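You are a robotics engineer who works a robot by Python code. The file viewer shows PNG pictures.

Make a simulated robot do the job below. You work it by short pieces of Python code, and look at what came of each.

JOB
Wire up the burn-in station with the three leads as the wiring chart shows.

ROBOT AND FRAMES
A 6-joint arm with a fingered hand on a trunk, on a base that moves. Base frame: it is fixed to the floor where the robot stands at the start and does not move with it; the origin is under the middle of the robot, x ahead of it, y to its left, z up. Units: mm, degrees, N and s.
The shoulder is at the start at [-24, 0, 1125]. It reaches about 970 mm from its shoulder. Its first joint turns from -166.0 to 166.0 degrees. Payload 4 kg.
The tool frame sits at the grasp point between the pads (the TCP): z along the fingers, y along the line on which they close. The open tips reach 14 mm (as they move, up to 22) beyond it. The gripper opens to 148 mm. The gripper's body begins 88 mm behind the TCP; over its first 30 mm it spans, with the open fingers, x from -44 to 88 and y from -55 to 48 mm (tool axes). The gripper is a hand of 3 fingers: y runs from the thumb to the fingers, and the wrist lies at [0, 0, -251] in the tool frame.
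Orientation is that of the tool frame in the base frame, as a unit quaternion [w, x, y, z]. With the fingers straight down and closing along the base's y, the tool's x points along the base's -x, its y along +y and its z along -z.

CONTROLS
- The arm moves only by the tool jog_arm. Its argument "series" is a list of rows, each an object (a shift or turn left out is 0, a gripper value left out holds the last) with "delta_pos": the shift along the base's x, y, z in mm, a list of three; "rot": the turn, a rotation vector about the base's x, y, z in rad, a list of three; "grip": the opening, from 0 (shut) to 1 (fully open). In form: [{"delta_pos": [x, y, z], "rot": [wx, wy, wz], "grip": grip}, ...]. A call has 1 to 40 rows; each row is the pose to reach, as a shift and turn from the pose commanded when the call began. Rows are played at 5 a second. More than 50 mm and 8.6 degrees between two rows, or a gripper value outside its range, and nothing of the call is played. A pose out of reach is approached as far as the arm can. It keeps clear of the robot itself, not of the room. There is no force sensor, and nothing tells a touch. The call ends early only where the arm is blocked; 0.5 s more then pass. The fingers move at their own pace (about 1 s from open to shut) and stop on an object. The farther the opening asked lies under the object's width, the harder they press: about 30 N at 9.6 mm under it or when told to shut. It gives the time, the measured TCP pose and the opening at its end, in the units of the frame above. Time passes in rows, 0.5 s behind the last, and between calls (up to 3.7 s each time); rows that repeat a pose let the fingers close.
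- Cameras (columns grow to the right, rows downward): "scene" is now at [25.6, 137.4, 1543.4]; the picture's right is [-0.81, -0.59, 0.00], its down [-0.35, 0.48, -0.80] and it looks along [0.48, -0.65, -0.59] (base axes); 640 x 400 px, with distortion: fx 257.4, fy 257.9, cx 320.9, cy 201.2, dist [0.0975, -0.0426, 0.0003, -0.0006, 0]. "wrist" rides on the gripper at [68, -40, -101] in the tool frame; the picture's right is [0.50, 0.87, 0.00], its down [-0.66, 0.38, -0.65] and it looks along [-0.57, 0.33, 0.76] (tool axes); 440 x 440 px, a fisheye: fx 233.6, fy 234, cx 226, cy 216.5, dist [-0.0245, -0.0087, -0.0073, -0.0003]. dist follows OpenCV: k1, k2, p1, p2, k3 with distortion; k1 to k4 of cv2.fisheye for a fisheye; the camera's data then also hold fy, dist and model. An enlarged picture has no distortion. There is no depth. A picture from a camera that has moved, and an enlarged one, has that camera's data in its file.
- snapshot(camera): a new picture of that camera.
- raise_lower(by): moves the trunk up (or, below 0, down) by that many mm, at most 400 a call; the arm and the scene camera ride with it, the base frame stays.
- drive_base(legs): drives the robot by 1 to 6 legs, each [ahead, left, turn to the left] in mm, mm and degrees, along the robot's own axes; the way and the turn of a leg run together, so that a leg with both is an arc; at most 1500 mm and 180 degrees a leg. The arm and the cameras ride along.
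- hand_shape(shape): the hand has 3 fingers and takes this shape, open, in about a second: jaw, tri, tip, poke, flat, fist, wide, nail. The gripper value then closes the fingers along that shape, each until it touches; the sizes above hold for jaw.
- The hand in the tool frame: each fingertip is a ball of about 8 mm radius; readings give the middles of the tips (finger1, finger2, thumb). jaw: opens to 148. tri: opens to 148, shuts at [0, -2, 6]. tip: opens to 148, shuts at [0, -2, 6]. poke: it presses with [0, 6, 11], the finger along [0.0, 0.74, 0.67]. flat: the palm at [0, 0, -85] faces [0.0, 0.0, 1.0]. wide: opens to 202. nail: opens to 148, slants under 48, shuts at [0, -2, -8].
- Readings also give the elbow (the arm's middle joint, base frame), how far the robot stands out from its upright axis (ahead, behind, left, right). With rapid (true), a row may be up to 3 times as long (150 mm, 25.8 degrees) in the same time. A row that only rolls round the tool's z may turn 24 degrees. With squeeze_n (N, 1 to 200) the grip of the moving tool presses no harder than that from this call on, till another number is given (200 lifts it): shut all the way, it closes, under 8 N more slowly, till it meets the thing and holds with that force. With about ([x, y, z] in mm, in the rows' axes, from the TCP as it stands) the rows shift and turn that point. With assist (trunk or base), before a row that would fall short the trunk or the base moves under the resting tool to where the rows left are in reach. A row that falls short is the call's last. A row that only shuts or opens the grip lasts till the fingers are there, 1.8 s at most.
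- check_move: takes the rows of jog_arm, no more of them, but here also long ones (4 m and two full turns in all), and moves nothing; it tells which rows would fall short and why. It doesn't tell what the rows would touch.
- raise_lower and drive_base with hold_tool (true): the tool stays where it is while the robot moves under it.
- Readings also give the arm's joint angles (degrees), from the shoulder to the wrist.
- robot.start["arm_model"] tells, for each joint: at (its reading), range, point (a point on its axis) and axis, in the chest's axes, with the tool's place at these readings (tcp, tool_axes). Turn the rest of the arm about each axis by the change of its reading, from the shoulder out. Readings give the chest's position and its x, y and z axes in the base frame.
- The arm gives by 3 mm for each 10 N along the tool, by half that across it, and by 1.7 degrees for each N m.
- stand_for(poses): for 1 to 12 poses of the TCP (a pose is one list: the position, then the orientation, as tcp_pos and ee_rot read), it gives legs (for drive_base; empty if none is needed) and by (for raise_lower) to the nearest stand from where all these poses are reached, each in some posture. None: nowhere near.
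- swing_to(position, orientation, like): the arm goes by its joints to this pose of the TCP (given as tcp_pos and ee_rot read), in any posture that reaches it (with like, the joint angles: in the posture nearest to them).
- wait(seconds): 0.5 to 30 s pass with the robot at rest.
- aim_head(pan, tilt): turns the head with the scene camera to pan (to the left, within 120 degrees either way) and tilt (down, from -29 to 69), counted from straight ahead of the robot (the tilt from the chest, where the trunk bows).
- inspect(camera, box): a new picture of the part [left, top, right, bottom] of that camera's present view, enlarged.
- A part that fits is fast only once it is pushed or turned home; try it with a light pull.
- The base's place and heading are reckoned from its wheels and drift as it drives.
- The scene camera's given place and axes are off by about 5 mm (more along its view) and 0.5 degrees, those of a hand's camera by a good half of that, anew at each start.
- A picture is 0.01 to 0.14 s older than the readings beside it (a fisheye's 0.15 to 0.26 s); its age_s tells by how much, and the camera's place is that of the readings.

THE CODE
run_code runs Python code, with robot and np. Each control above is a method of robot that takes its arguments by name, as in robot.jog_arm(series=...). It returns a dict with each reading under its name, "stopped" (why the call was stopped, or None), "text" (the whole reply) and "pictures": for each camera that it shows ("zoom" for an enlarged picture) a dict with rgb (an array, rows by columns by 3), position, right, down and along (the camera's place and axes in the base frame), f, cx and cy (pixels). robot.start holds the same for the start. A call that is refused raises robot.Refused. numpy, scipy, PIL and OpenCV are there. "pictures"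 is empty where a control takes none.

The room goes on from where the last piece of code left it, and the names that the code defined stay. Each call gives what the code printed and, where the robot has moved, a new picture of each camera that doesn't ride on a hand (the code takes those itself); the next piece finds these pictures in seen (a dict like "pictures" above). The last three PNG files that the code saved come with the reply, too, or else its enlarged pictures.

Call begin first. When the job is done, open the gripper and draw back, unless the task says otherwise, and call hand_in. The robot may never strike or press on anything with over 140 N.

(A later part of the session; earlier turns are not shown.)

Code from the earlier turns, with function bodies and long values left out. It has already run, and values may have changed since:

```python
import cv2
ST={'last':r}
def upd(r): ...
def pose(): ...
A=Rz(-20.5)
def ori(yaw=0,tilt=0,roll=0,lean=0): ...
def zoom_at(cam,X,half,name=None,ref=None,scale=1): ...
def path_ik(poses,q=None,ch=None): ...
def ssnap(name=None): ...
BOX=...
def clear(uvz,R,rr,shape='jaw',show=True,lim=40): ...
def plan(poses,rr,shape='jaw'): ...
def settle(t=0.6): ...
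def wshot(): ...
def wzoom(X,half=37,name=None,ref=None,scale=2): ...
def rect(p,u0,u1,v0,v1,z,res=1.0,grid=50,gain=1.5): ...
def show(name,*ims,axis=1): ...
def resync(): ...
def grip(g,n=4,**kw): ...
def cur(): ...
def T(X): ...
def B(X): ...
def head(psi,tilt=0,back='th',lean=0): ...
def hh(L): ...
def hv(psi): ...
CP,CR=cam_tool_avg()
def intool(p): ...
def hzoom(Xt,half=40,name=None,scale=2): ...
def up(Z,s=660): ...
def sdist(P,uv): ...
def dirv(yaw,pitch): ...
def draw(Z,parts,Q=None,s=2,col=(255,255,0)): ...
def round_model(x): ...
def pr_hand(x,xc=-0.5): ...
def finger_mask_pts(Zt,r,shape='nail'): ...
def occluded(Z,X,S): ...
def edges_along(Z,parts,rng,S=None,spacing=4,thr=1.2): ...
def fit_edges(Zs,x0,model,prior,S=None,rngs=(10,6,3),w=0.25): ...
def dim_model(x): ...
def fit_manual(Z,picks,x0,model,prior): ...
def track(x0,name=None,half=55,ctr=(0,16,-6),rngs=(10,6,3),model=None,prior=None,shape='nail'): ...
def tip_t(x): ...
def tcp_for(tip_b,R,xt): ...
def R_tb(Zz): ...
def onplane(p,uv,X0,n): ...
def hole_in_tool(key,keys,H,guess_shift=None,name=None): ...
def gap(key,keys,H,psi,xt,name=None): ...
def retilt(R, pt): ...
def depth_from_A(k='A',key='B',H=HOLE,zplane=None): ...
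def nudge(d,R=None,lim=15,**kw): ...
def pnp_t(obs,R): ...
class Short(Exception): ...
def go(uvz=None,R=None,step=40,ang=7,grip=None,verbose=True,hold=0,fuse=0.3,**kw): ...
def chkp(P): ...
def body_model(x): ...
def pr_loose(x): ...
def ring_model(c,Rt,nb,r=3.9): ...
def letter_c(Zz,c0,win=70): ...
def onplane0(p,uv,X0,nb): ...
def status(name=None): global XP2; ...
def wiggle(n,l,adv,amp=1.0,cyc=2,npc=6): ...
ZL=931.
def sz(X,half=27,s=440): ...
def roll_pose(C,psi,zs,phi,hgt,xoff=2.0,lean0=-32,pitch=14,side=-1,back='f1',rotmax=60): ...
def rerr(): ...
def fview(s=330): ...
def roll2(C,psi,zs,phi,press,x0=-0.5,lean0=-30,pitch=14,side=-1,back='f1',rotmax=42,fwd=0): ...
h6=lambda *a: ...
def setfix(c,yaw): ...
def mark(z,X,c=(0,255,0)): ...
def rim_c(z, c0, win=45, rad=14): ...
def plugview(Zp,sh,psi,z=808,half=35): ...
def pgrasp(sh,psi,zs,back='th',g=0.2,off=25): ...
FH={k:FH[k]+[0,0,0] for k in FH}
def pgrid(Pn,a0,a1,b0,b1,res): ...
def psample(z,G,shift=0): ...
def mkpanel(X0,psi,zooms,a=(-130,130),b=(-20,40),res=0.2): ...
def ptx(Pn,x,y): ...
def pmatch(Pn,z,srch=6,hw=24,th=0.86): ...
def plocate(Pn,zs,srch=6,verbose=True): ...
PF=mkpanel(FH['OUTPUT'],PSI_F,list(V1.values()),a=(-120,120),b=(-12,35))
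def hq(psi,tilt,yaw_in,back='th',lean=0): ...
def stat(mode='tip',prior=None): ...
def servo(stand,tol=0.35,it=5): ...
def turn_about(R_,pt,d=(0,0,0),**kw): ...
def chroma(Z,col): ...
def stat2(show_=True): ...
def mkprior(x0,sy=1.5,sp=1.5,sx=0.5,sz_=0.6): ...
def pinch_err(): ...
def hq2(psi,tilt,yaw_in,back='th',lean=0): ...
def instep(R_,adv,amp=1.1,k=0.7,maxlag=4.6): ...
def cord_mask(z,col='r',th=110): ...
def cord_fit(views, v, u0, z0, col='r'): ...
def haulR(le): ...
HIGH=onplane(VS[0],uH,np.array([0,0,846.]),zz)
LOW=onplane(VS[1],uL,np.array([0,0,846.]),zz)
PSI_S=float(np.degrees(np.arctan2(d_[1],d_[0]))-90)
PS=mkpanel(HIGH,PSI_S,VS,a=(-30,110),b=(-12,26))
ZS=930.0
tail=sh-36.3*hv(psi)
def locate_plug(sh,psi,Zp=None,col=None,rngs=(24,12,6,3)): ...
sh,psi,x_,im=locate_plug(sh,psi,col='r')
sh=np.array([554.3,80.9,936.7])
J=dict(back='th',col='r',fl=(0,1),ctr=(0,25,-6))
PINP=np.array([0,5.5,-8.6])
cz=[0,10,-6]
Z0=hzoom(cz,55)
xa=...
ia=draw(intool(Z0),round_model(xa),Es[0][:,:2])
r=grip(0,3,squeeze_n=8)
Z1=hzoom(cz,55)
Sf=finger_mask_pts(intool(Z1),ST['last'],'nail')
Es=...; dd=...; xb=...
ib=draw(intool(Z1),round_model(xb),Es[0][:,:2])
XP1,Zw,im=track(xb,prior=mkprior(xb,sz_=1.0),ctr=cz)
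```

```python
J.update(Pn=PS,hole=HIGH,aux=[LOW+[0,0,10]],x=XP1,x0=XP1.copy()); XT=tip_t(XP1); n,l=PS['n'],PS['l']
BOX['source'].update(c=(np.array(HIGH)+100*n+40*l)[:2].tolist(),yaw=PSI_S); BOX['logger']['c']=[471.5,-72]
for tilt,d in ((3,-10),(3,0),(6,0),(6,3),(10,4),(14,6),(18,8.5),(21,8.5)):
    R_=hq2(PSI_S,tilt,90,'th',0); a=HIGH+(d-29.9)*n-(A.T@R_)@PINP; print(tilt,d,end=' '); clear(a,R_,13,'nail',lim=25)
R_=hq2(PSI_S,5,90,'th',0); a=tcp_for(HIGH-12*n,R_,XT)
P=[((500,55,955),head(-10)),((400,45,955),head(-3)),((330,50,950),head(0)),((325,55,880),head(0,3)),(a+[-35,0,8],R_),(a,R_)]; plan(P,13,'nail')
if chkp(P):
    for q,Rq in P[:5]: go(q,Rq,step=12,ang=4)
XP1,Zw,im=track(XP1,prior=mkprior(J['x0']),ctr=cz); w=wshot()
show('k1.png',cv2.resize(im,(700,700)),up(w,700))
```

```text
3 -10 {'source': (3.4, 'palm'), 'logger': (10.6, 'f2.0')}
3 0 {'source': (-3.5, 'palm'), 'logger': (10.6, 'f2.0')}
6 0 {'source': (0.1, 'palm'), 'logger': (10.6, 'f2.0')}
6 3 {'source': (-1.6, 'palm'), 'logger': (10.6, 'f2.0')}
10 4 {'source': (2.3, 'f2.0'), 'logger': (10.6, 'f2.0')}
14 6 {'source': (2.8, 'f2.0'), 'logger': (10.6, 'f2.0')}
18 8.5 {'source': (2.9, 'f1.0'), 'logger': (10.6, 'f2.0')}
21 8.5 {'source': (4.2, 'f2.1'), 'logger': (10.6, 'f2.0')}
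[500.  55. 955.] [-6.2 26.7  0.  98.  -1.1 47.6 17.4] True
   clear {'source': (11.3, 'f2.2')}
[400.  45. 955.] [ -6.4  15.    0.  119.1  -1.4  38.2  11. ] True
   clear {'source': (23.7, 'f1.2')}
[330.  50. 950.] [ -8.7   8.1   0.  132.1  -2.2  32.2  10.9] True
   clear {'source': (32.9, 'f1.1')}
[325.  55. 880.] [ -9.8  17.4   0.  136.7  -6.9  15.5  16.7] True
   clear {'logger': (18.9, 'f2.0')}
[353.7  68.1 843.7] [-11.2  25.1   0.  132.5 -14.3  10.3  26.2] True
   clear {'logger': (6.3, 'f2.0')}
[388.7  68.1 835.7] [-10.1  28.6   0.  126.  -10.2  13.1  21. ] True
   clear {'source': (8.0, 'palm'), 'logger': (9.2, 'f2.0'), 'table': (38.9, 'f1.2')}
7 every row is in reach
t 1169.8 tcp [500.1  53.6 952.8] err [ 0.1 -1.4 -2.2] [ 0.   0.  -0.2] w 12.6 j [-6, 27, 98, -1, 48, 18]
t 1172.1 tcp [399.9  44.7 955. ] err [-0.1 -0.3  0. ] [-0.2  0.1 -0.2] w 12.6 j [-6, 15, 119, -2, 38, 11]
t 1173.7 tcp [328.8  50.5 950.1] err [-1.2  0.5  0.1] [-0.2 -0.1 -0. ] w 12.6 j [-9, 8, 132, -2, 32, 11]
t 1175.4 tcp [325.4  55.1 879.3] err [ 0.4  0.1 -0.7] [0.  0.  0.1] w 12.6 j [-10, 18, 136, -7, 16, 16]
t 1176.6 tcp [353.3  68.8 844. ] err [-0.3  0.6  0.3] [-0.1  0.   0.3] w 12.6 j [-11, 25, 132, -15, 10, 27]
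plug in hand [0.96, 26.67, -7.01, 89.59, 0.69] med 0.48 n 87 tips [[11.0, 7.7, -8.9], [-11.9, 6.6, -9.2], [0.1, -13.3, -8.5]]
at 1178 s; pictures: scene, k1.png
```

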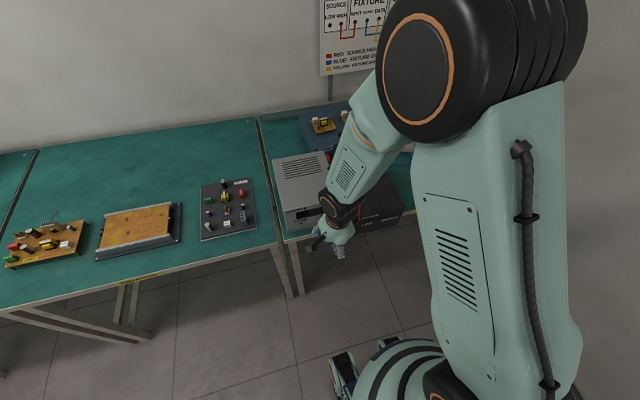

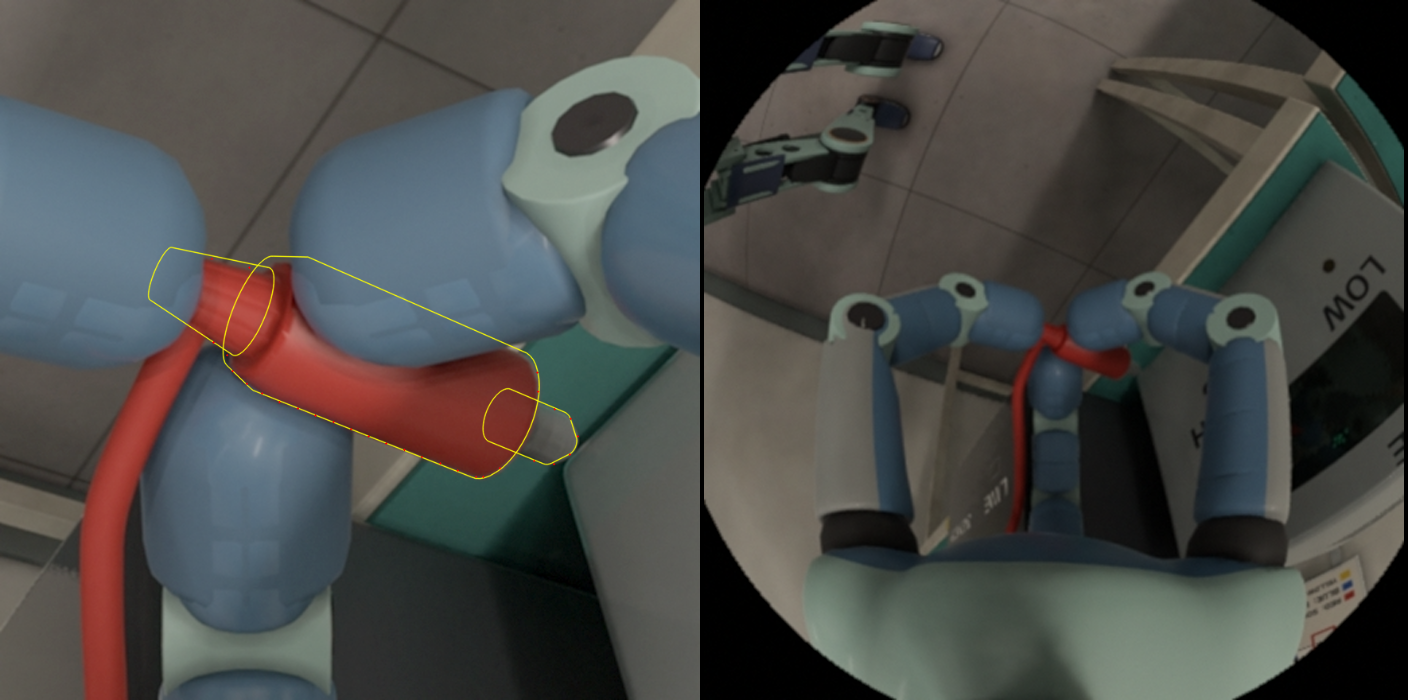

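```python
for lean in (-14,14):
    q=None; print('lean',lean)
    for tilt,d in ((5,-30),(5,-10),(6,2),(12,5),(18,8.5)):
        R_=hq2(PSI_S,tilt,90,'th',lean); a=HIGH+(d-29.9)*n-(A.T@R_)@PINP; q=path_ik([(B(a),R_)],q); clear(a,R_,13,'nail',lim=15)
```

```text
lean -14
[370.7  66.9 837.2] [-19.   29.7   0.  126.1 -47.   24.1  63.8] True
{}
[390.7  66.7 837.2] [-18.1  31.    0.  122.5 -43.6  25.4  59.2] True
{'source': (5.6, 'palm')}
[402.8  66.5 837.1] [-17.7  31.5   0.  121.1 -44.4  25.4  59.3] True
{'source': (-3.2, 'palm')}
[406.8  66.4 836.7] [-18.6  30.8   0.  125.  -64.3  21.7  79.3] True
{'source': (2.6, 'f2.0')}
[411.3  66.3 836.4] [-19.3  30.7   0.  128.6 -88.9  21.3 104.2] True
{'source': (2.9, 'f2.0')}
lean 14
[370.7  71.3 837.2] [ -1.9  27.8   0.  130.5  59.4  15.6 -54.1] True
{'logger': (3.6, 'f2.0')}
[390.7  71.1 837.2] [ -1.7  29.    0.  126.8  52.5  17.  -47. ] True
{'source': (5.6, 'palm'), 'logger': (3.8, 'f2.0')}
[402.9  71.  837.1] [ -1.7  29.6   0.  125.3  52.6  16.9 -47. ] True
{'source': (-3.2, 'palm'), 'logger': (3.7, 'f2.0')}
[406.9  71.  836.7] [ -2.   28.9   0.  129.3  85.7  12.8 -79.5] True
{'source': (2.6, 'f1.0'), 'logger': (3.2, 'palm')}
[411.4  71.  836.4] [  -2.5   28.9    0.   132.9  126.3   14.7 -119.4] True
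{'source': (2.9, 'f1.0'), 'logger': (1.1, 'palm')}
at 1178 s; pictures: none, as the robot has not moved
```

```python
LEAN=-10; J['x']=XP1; XT=tip_t(XP1); R_=hq2(PSI_S,7,90,'th',LEAN); PS['shift']=np.array([-1,-1,-0.5])
a=tcp_for(HIGH-40*n,R_,XT); go(a,R_,step=5,ang=2); a=tcp_for(HIGH+PS['shift']-12*n,R_,XT); go(a,R_,step=5,hold=1)
i0=stat(); i1=servo(2,it=4,tol=0.45); p_,Rm=pose(); clear(T(p_)-PS['shift'],Rm,13,'nail',lim=15)
show('k1.png',i0,i1)
```

```text
t 1179.5 tcp [361.9  66.5 835.9] err [0.6 0.2 0.7] [-0.1 -0.   0.1] w 12.6 j [-17, 28, 130, -54, 18, 70]
t 1181.1 tcp [388.1  64.8 835. ] err [-0.1 -0.2  0.3] [-0.   0.1  0.1] w 12.6 j [-16, 30, 126, -47, 19, 61]
  hole-tip 12.65 0.02 -0.45 | hole-sh 21.10 0.26 0.44 gap 19.98 | pitch 6.0 yaw 1.6 | lag 0.1 -0.1 -0.3 | x [1.1, 26.5, -7.1, 89.4, 0.8] med 0.52 shift [-1.2 -2.1 -0.1]
  hole-tip 12.66 0.01 -0.48 | hole-sh 21.11 0.25 0.41 gap 19.98 | pitch 6.0 yaw 1.6 | lag 0.1 -0.1 -0.3 | x [1.1, 26.6, -7.1, 89.4, 0.9] med 0.48 shift [-1.1 -2.1 -0.1]
  hole-tip 1.74 0.34 0.42 | hole-sh 10.20 0.53 1.23 gap 10.54 | pitch 5.5 yaw 1.3 | lag 0.1 -0.8 -0.5 | x [1.0, 26.9, -6.7, 89.7, 1.5] med 0.46 shift [-0.4  0.3  0.8]
  hole-tip 1.70 0.37 0.43 | hole-sh 10.16 0.56 1.24 gap 10.52 | pitch 5.4 yaw 1.3 | lag 0.0 -0.5 -0.2 | x [0.9, 26.9, -6.7, 89.7, 1.6] med 0.40 shift [-0.4  0.4  0.8]
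  hole-tip 1.58 -0.59 0.41 | hole-sh 10.04 -0.40 1.22 gap 9.91 | pitch 5.4 yaw 1.3 | lag -0.6 -0.2 -0.1 | x [1.0, 26.9, -6.7, 89.7, 1.5] med 0.42 shift [-1.  -1.6  0.1]
  hole-tip 1.82 0.40 0.41 | hole-sh 10.28 0.59 1.21 gap 10.64 | pitch 5.4 yaw 1.3 | lag 1.4 1.9 1.5 | x [1.0, 26.9, -6.7, 89.7, 1.5] med 0.41 shift [-1.8 -1.6 -0.1]
{'source': (0.5, 'palm'), 'logger': (14.7, 'f2.0')}
at 1188 s; pictures: scene, k1.png
```

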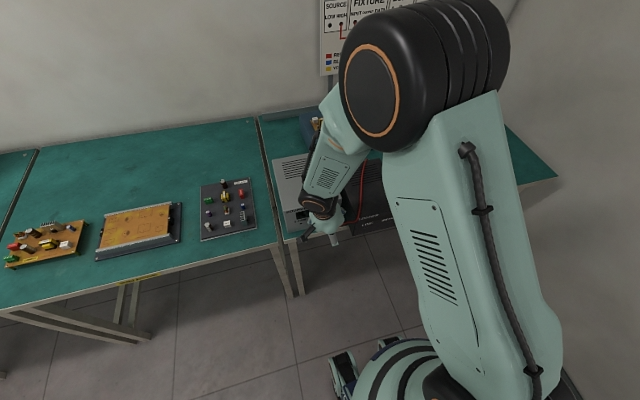

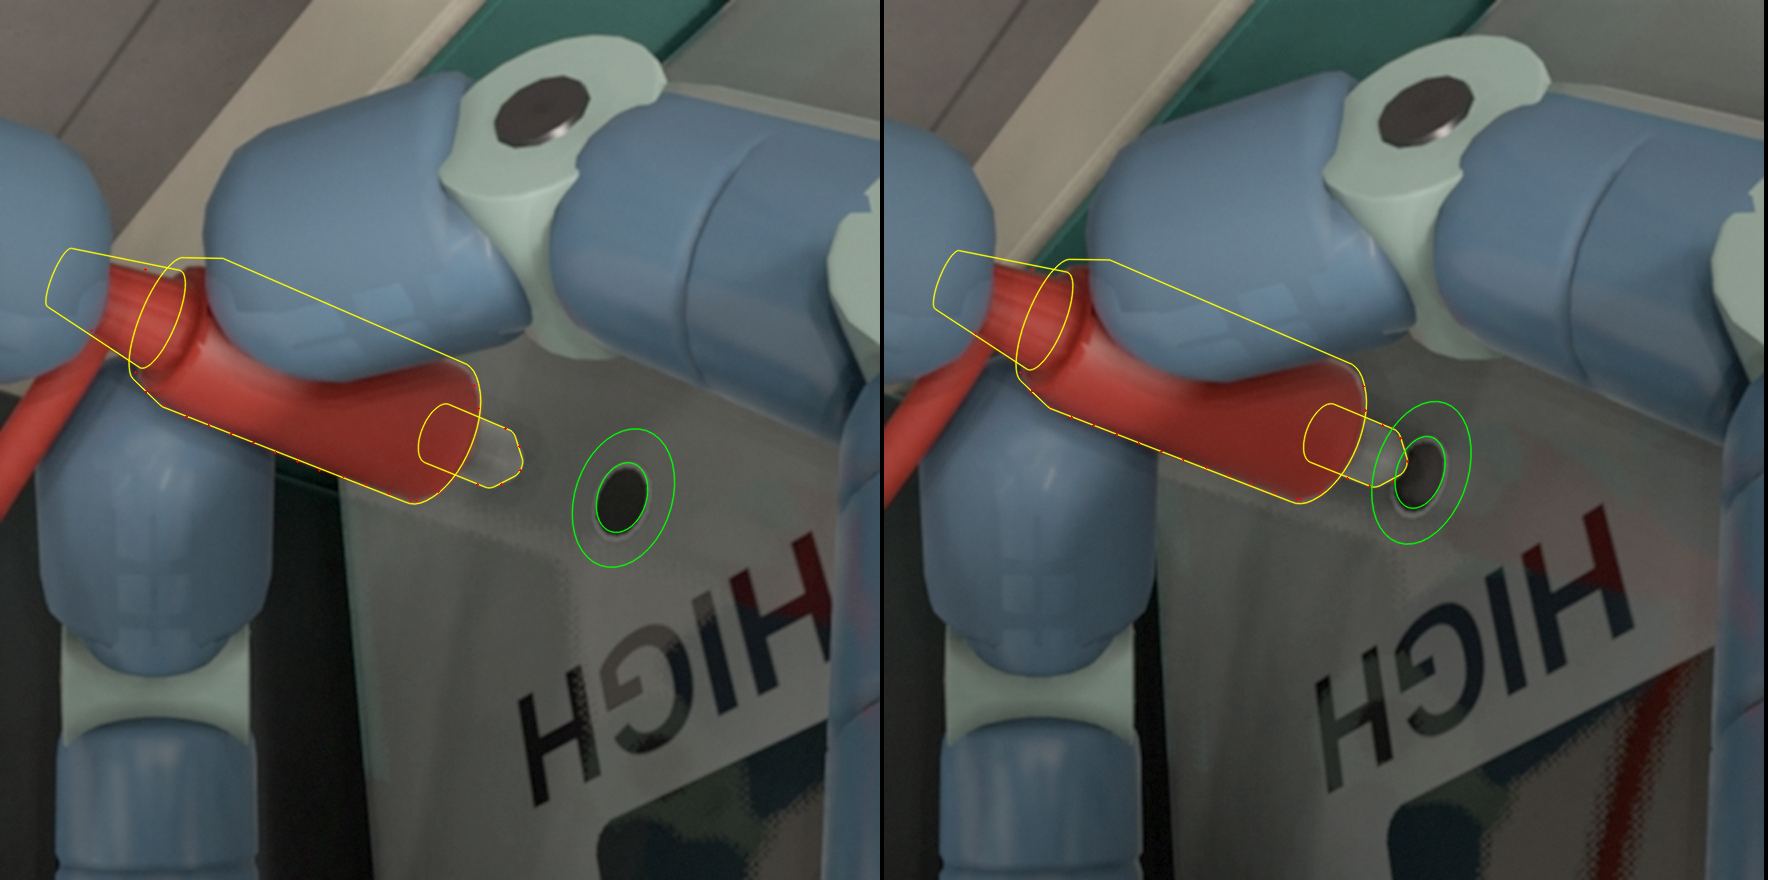

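```python
nudge((J['vt']@n+2.0)*n,verbose=False); i2=stat()
wiggle(n,l,1.2,0.7); i3=stat2()
ims=[i2,i3]
if J['g']<7.3:
    for t_ in (10,13):
        ims.append(instep(hq2(PSI_S,t_,90,'th',LEAN),1.5))
show('k1.png',*[cv2.resize(i,(480,480)) for i in ims])
```

```text
hole-tip -1.28 -0.41 -0.63 | hole-sh 7.17 -0.06 0.12 gap 6.77 | pitch 5.1 yaw 2.4 | lag 1.6 0.6 -0.4 | x [1.5, 27.1, -6.7, 88.6, 1.7] med 0.41 shift [-0.8 -1.9 -0.6]
err [-0.3  0.3 -0.3]
  gap 6.82 | pitch 4.1 yaw 0.2 | lag 0.3 -0.3 0.3 | x [1.3, 26.6, -6.9, 90.5, 3.1] med 0.28 tips [[12.1, 5.8, -9.2], [-11.1, 6.2, -9.2], [0.1, -14.4, -9.4]]
err [-1.4 -0.2  0.6]
  gap 5.50 | pitch 3.5 yaw 1.0 | lag 1.3 0.2 -0.6 | x [1.4, 26.6, -5.0, 89.7, 6.4] med 0.27 tips [[11.9, 5.3, -9.0], [-10.5, 5.0, -8.5], [0.1, -14.4, -9.4]]
{'source': (3.4, 'palm')}
err [-2.1 -0.1  0. ]
  gap 4.27 | pitch 3.6 yaw 2.6 | lag 2.0 0.0 -0.0 | x [1.5, 26.6, -2.9, 87.8, 9.0] med 0.28 tips [[12.4, 4.7, -8.1], [-11.7, 4.6, -9.2], [-0.1, -13.9, -10.7]]
{'source': (3.9, 'f1.0')}
at 1202 s; pictures: scene, k1.png
```

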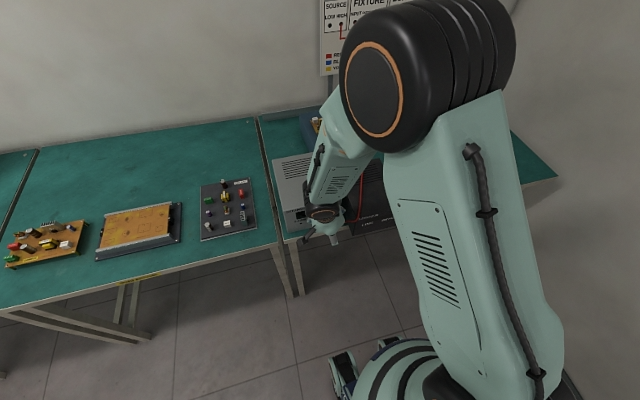

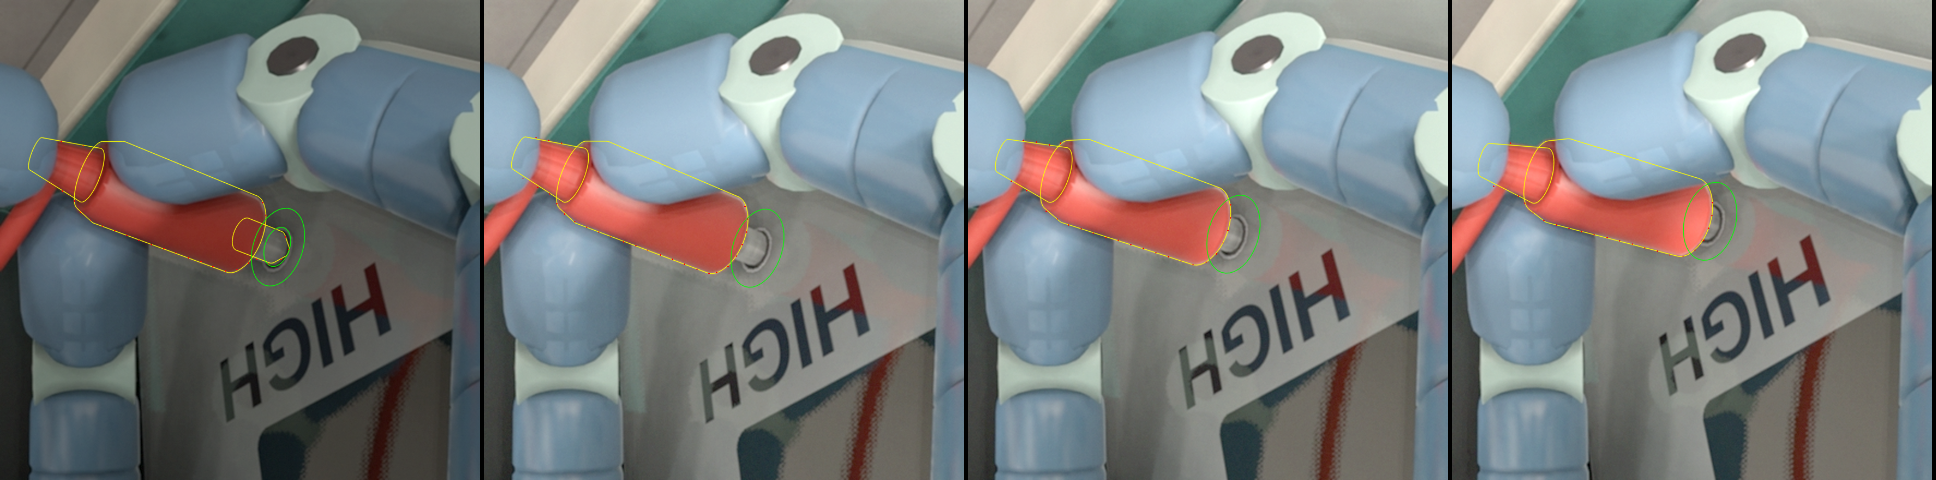

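```python
ims=[]
for t_ in (15,16.5,17,17,17,17):
    g0=J['g']; ims.append(instep(hq2(PSI_S,t_,90,'th',LEAN),1.6))
    if J['g']<0.3 and g0-J['g']<0.3: break
show('k1.png',*[cv2.resize(i,(600,600)) for i in ims[-3:]])
```

```text
err [-2.9  0.9  0.6]
  gap 3.32 | pitch 3.1 yaw 1.6 | lag 2.9 -1.0 -0.6 | x [0.7, 26.0, -1.4, 88.6, 11.7] med 0.25 tips [[12.0, 4.4, -8.5], [-12.2, 3.9, -9.1], [-0.1, -13.9, -10.7]]
{'source': (3.7, 'f1.0')}
err [-3.2  1.1 -0.5]
  gap 0.85 | pitch 2.7 yaw -0.3 | lag 3.2 -1.1 0.4 | x [-0.5, 26.0, -0.3, 90.6, 13.7] med 0.26 tips [[11.5, 4.6, -8.1], [-12.2, 3.9, -9.1], [-0.1, -13.9, -10.7]]
{'source': (3.1, 'f1.0')}
err [-3.  -0.7  0.5]
  gap 0.02 | pitch 2.2 yaw 1.9 | lag 3.0 0.7 -0.5 | x [0.7, 25.9, -0.3, 88.3, 14.3] med 0.22 tips [[11.7, 4.0, -8.2], [-12.2, 3.9, -9.1], [-0.1, -13.9, -10.7]]
{'source': (2.1, 'f1.0')}
err [-4.  -0.4  0.1]
  gap -0.64 | pitch 1.1 yaw -0.1 | lag 4.0 0.5 -0.1 | x [-0.1, 25.5, 0.1, 90.2, 15.8] med 0.19 tips [[12.2, 3.7, -8.0], [-12.2, 3.9, -9.1], [-0.1, -13.9, -10.7]]
{'source': (1.5, 'f1.0')}
err [-3.2  0.2  0.1]
  gap -0.60 | pitch 1.2 yaw 0.7 | lag 3.2 -0.2 -0.1 | x [0.4, 24.7, -0.2, 89.2, 15.3] med 0.21 tips [[12.2, 3.7, -8.0], [-12.2, 3.2, -8.9], [0.2, -15.2, -9.9]]
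{'source': (-0.6, 'f1.0')}
at 1221 s; pictures: scene, k1.png
```

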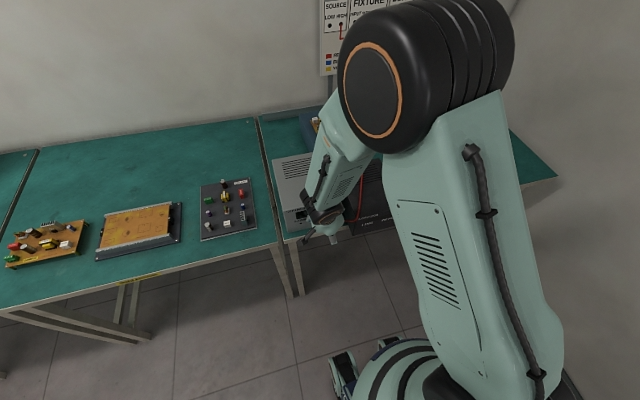

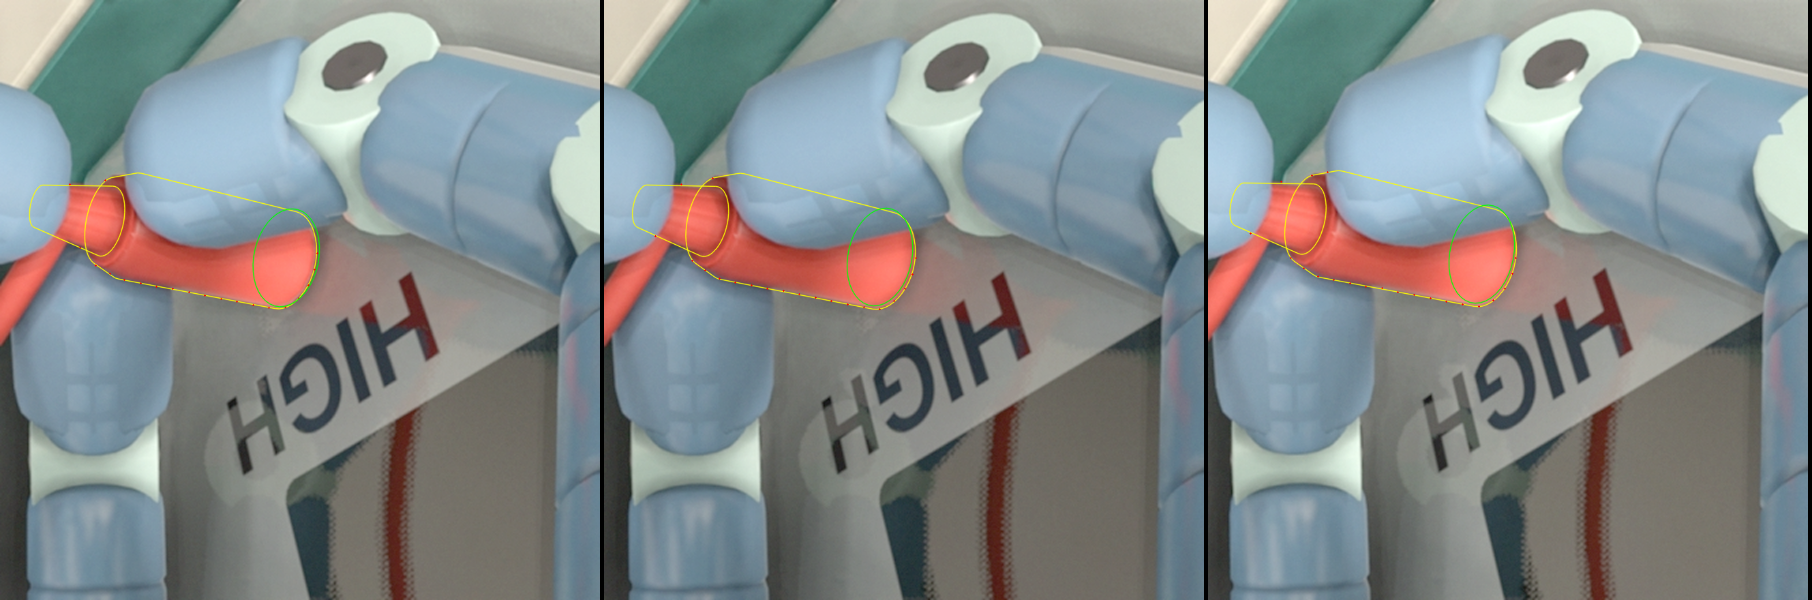

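```python
nudge(-(J['lag']@n+2.5)*n,verbose=False,step=1.0); stat2()
nudge(-2.0*n,verbose=False,step=1.0); i1=stat2()
nudge(1.5*n,verbose=False); grip(0.15,4); i2=hzoom(list(J['ctr']),60); tz=(A.T@ST['cR'])[:,2]
go(cur()-25*tz,None,step=5,fuse=0); go(cur()+[-15,10,70],hq2(PSI_S,5,90,'th',-10),step=10,ang=3); go((400,90,1030),head(0),step=20,ang=5)
go((440,20,1060),ori(0,0,-30),grip=0.8); w=wshot(); Sx=ssnap()
show('k1.png',cv2.resize(i1,(600,600)),up(i2,600),up(w,600))
```

```text
gap -0.71 | pitch 0.2 yaw 0.3 | lag -0.1 -0.4 0.9 | x [0.2, 27.2, 0.9, 89.6, 16.6] med 0.20 tips [[12.0, 4.4, -7.4], [-12.2, 5.5, -8.0], [0.6, -12.6, -9.4]]
  gap -0.68 | pitch -0.4 yaw -0.9 | lag 0.5 0.0 0.8 | x [0.1, 28.2, 0.8, 90.7, 17.3] med 0.34 tips [[11.8, 6.5, -8.2], [-11.8, 6.7, -7.9], [0.2, -11.3, -9.6]]
w 22.4 [[17.0, 9.3, -7.6], [-17.3, 9.6, -7.6], [-0.5, -18.9, -8.7]] tcp [410.   68.4 838.2]
t 1228.5 tcp [402.7  71.3 863. ] err [-0.3  0.4  0.3] [-0.   0.2 -0.1] w 22.5 j [-18, 25, 131, -78, 17, 93]
t 1230.5 tcp [388.7  81.6 933.9] err [0.7 0.7 1.2] [ 0.1 -0.1 -0.1] w 22.5 j [-18, 17, 123, -25, 34, 40]
t 1232.1 tcp [ 398.4   89.  1029.5] err [-1.6 -1.  -0.5] [-0.1 -0.1 -0.1] w 22.5 j [-13, 9, 114, -2, 50, 15]
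t 1234.2 tcp [ 438.8   21.4 1060.3] err [-1.2  1.4  0.3] [0.2 0.1 0.1] w 118.0 j [-3, 10, 106, 0, 57, -57]
at 1235 s; pictures: scene, k1.png
```

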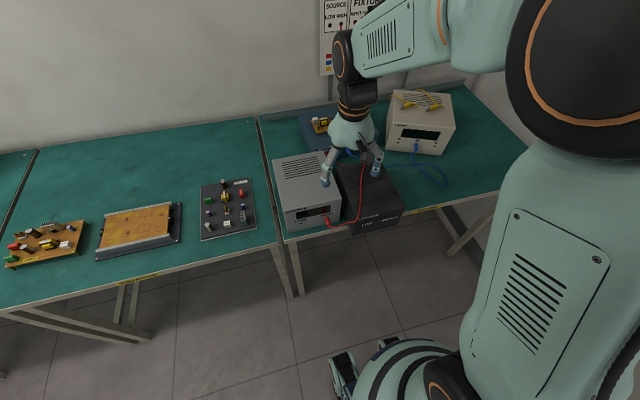

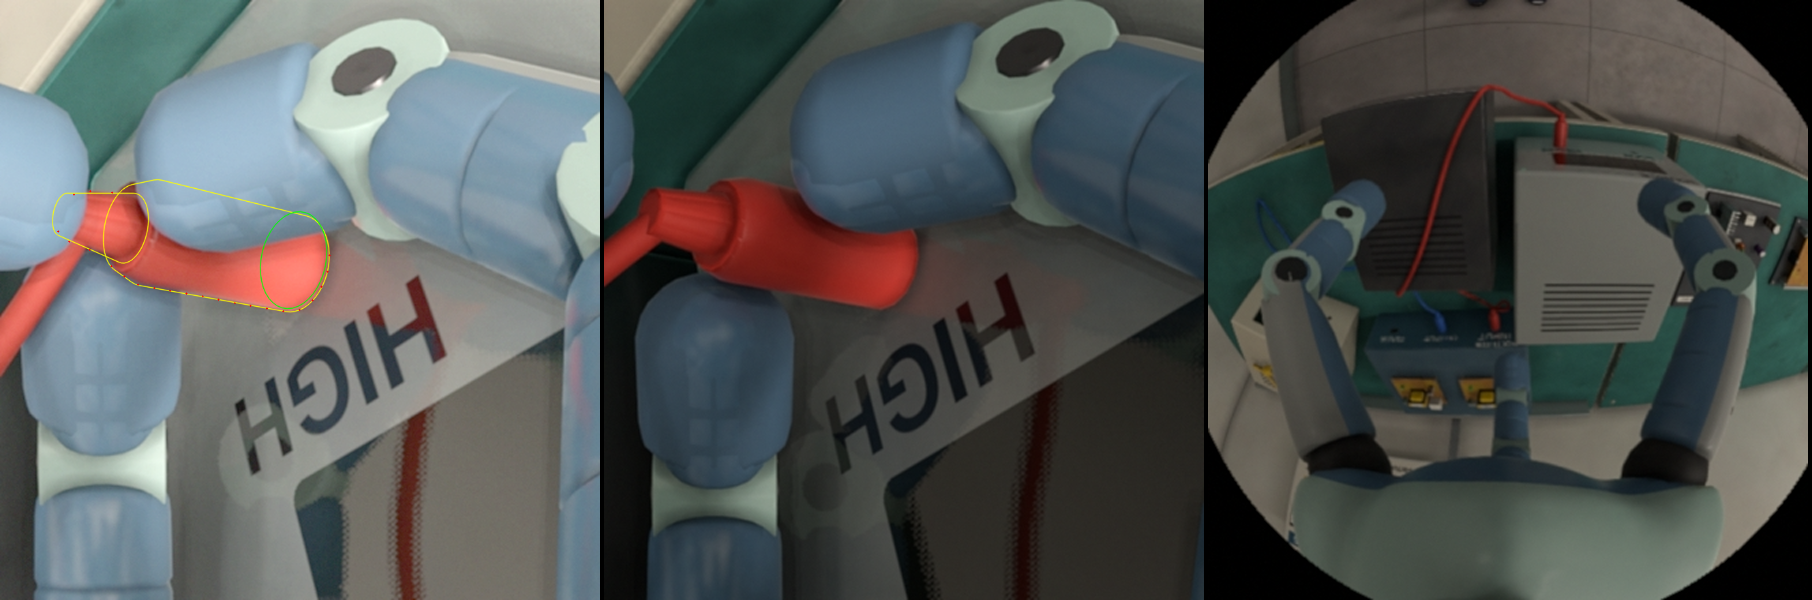

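```python
r=upd(robot.drive_base(legs=[[80,-320,0]])); resync(); print(r['stopped'],T(np.r_[r['robot x, y, heading'][:2],0]),r['robot x, y, heading'],cur())
go((600,-220,1050),ori(20,0,-30),grip=1)
w=wshot(); PF['shift']=np.zeros(3); zs=[wzoom(FH[k]+[0,0,10],37,None,w) for k in FH]
try: plocate(PF,zs,srch=10)
except Exception as e: print(e)
P=[((700,-360,1080),head(60))]; plan(P,82)
if chkp(P): go(*P[0])
Wy=wshot(); show('k1.png',up(w,660),up(Wy,660)); show('k2.png',rect(Wy,620,920,-530,-230,938,0.33,20))
```

```text
None [  83.2 -325.9    0. ] [-38.0, -336.6, -20.0] [ 521.3 -301.3 1058.6]
t 1239.1 tcp [ 598.5 -218.3 1050.5] err [-1.5  1.7  0.5] [-0.1  0.1  0.1] w 147.4 j [-11, 23, 87, -2, 63, -68]
   panel: n=36 span -95..111 rms 0.23 shift [ 0.3  1.1 -0.3]
[ 700. -360. 1080.] [  4.   37.5   0.   56.    0.5  78.7 -63.5] True
   clear {}
2 every row is in reach
t 1241.1 tcp [ 700.4 -359.8 1079.4] err [ 0.4  0.2 -0.6] [ 0.2 -0.  -0.2] w 147.4 j [4, 38, 56, 1, 79, -63]
at 1242 s; pictures: scene, k1.png, k2.png
```

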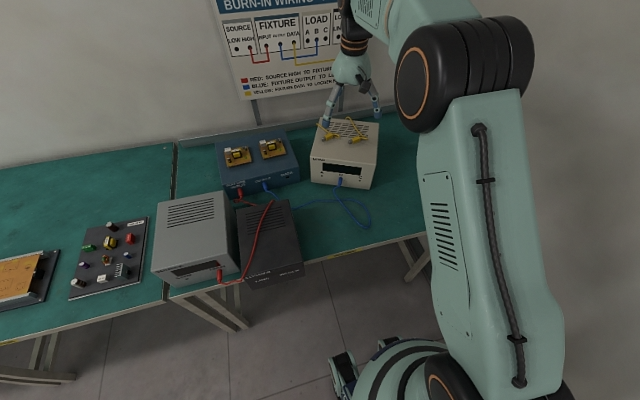

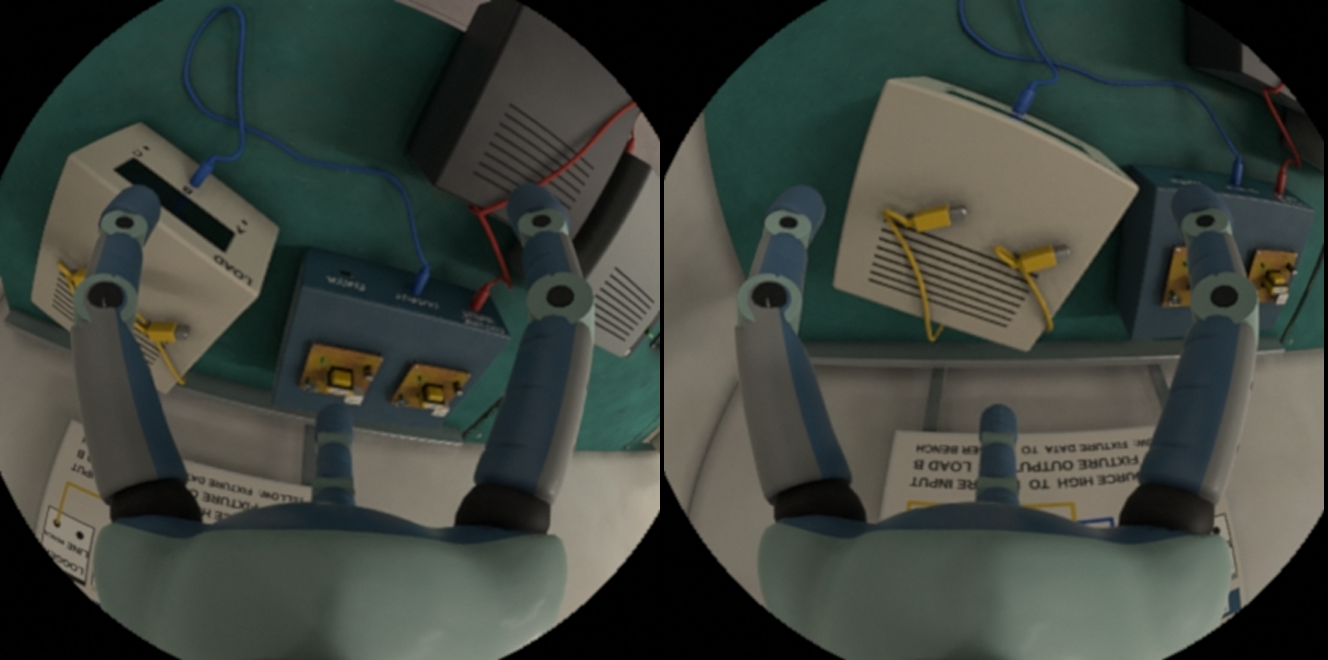

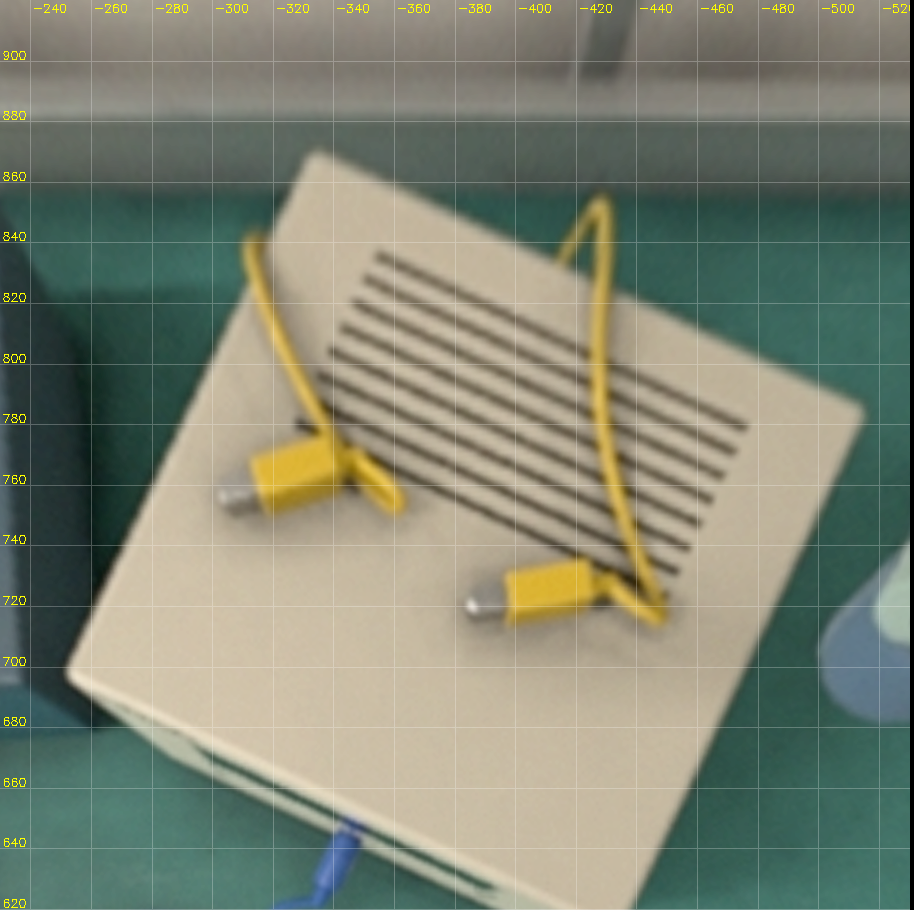

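```python
upd(robot.hand_shape(shape='jaw')); resync()
P=[((750,-330,1010),head(73))]; plan(P,30,'jaw'); chkp(P)
go(*P[0],grip=0.3); grip(0.3,3); w=wshot(); Zp=wzoom([763,-328,940],45,None,w)
show('k1.png',up(Zp,700),rect(Zp,725,805,-370,-290,941,0.115,10))
```

```text
[ 750. -330. 1010.] [  1.1  51.4   0.   40.9   0.1  79.9 -73.5] True
   clear {}
2 every row is in reach
t 1243.8 tcp [ 750.7 -329.5 1010.3] err [0.7 0.5 0.3] [-0.1  0.2  0.2] w 89.5 j [1, 52, 40, 0, 81, -74]
w 44.4 [[26.1, 15.3, 6.4], [-26.3, 14.4, 6.6], [-0.1, -30.9, 5.7]] tcp [ 750.9 -329.2 1010.2]
at 1246 s; pictures: scene, k1.png
```

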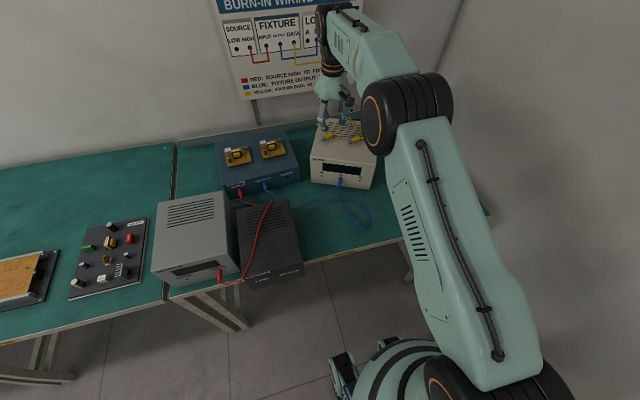

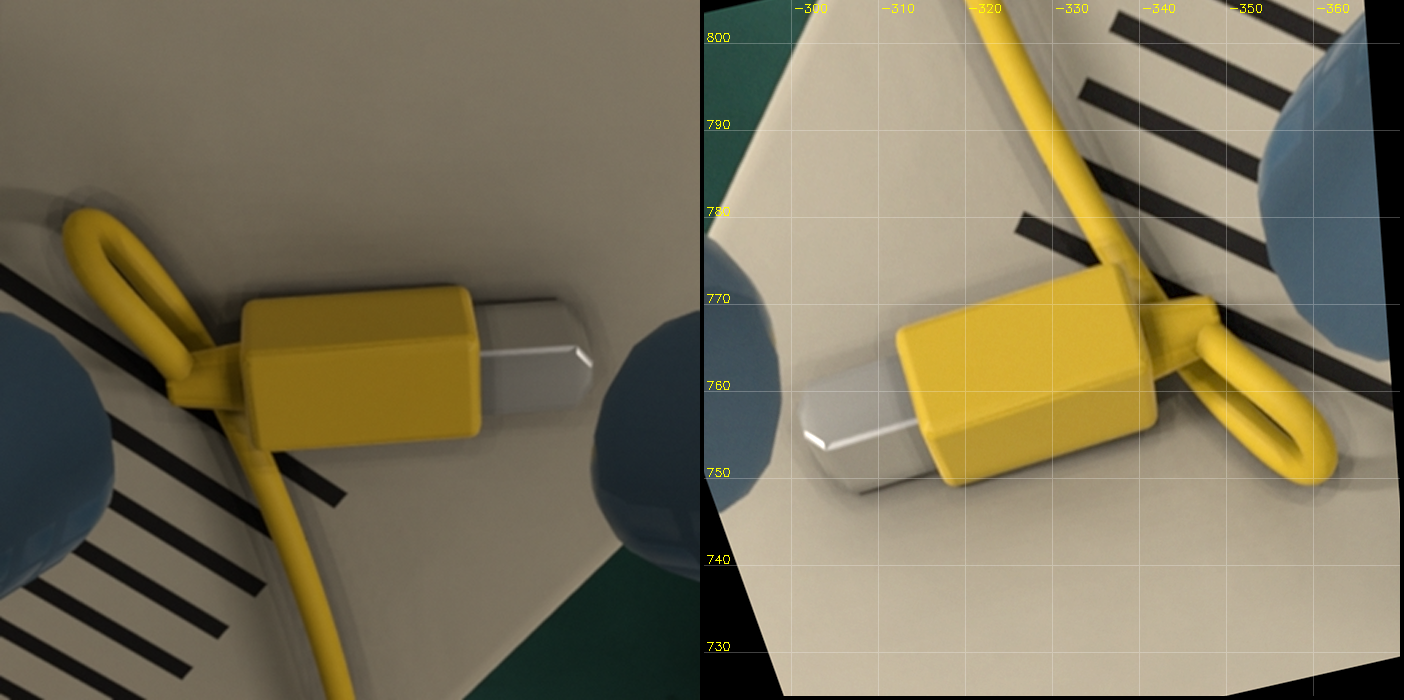

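```python
def cross(c,psi_pair,zs,tipz=10.5,off=5.0,g=0.2,sq=6,back='th'):
    R_=head(psi_pair,0,back); p=np.array(c[:2])+off*hv(psi_pair)[:2]
    go(np.r_[p,zs+50],R_,step=20,grip=g,hold=2); go(np.r_[p,zs+30],R_,step=6,hold=1); go(np.r_[p,zs+tipz+6],R_,step=4,hold=1,fuse=0); settle(); Z0=hzoom([0,0,6],55)
    grip(0,6,squeeze_n=sq); Z1=hzoom([0,0,6],55); return Z0,Z1
Z0,Z1=cross((762.5,-327.5),18,ZL,11)
go(cur()+[0,0,30],None,step=6,fuse=0); Z2=hzoom([0,0,6],75)
show('k1.png',up(Z0,600),up(Z1,600),up(Z2,600))
```

```text
t 1247.9 tcp [ 767.7 -325.3  982.2] err [0.4 0.7 1.2] [-0.3 -0.   0.1] w 28.6 j [1, 58, 31, 0, 83, -18]
t 1249.0 tcp [ 766.5 -325.7  962.2] err [-0.8  0.2  1.2] [-0.2 -0.1  0.2] w 28.6 j [1, 59, 34, 0, 80, -18]
t 1250.1 tcp [ 766.8 -327.   947.8] err [-0.4 -1.  -0.2] [-0.3 -0.   0.2] w 28.6 j [1, 59, 35, 0, 78, -18]
w 12.8 [[10.7, 8.0, 5.0], [-11.3, 8.3, 5.6], [-0.4, -15.8, 6.0]] tcp [ 766.9 -327.   948.3]
t 1254.1 tcp [ 769.  -324.5  977.4] err [ 1.7  1.5 -0.6] [-0.3 -0.   0.2] w 12.8 j [1, 59, 32, 0, 82, -18]
at 1254 s; pictures: scene, k1.png
```

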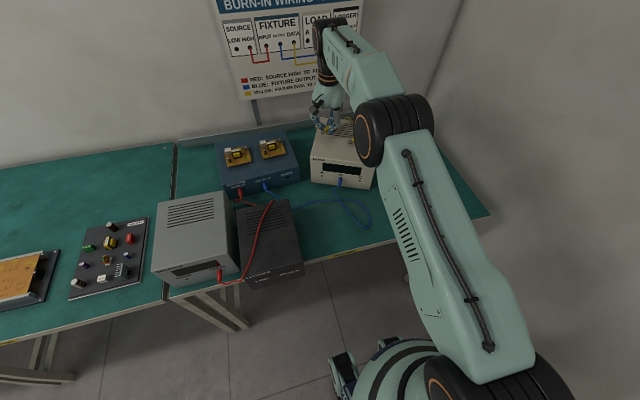

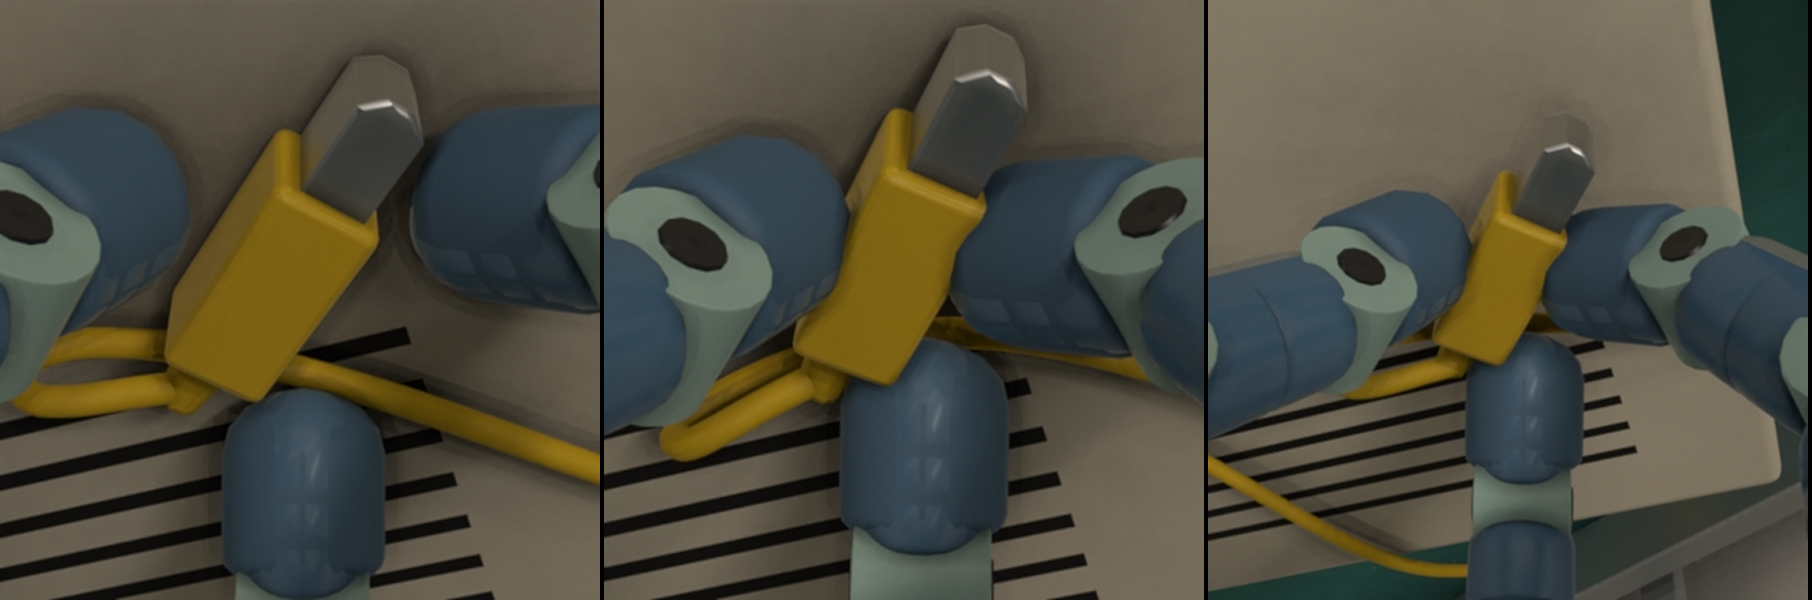

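```python
go((745,-330,1005),head(0),step=8,ang=4); i0=up(wshot(),600); go((705,-335,1000),head(-70),step=8,ang=5); i1=up(wshot(),600)
go((705,-335,960),head(-70),step=8); i2=up(wshot(),600); Sx=ssnap(); Zs=zoom_at('scene',[730,-360,940],45,None,Sx)
show('k1.png',i0,i1,i2); show('k2.png',up(Zs,1000))
```

```text
t 1255.4 tcp [ 745.2 -328.9 1005.5] err [0.2 1.1 0.5] [ 0.2 -0.3  0.1] w 12.8 j [1, 50, 45, 0, 78, -1]
t 1259.5 tcp [ 704.9 -334.9  999.5] err [-0.1  0.1 -0.5] [ 0.2 -0.3  0.2] w 12.8 j [2, 41, 63, 0, 68, 69]
t 1261.4 tcp [ 705.1 -334.8  960.5] err [0.1 0.2 0.5] [ 0.2 -0.2  0.4] w 12.8 j [2, 44, 65, 0, 64, 68]
at 1262 s; pictures: scene, k1.png, k2.png
```

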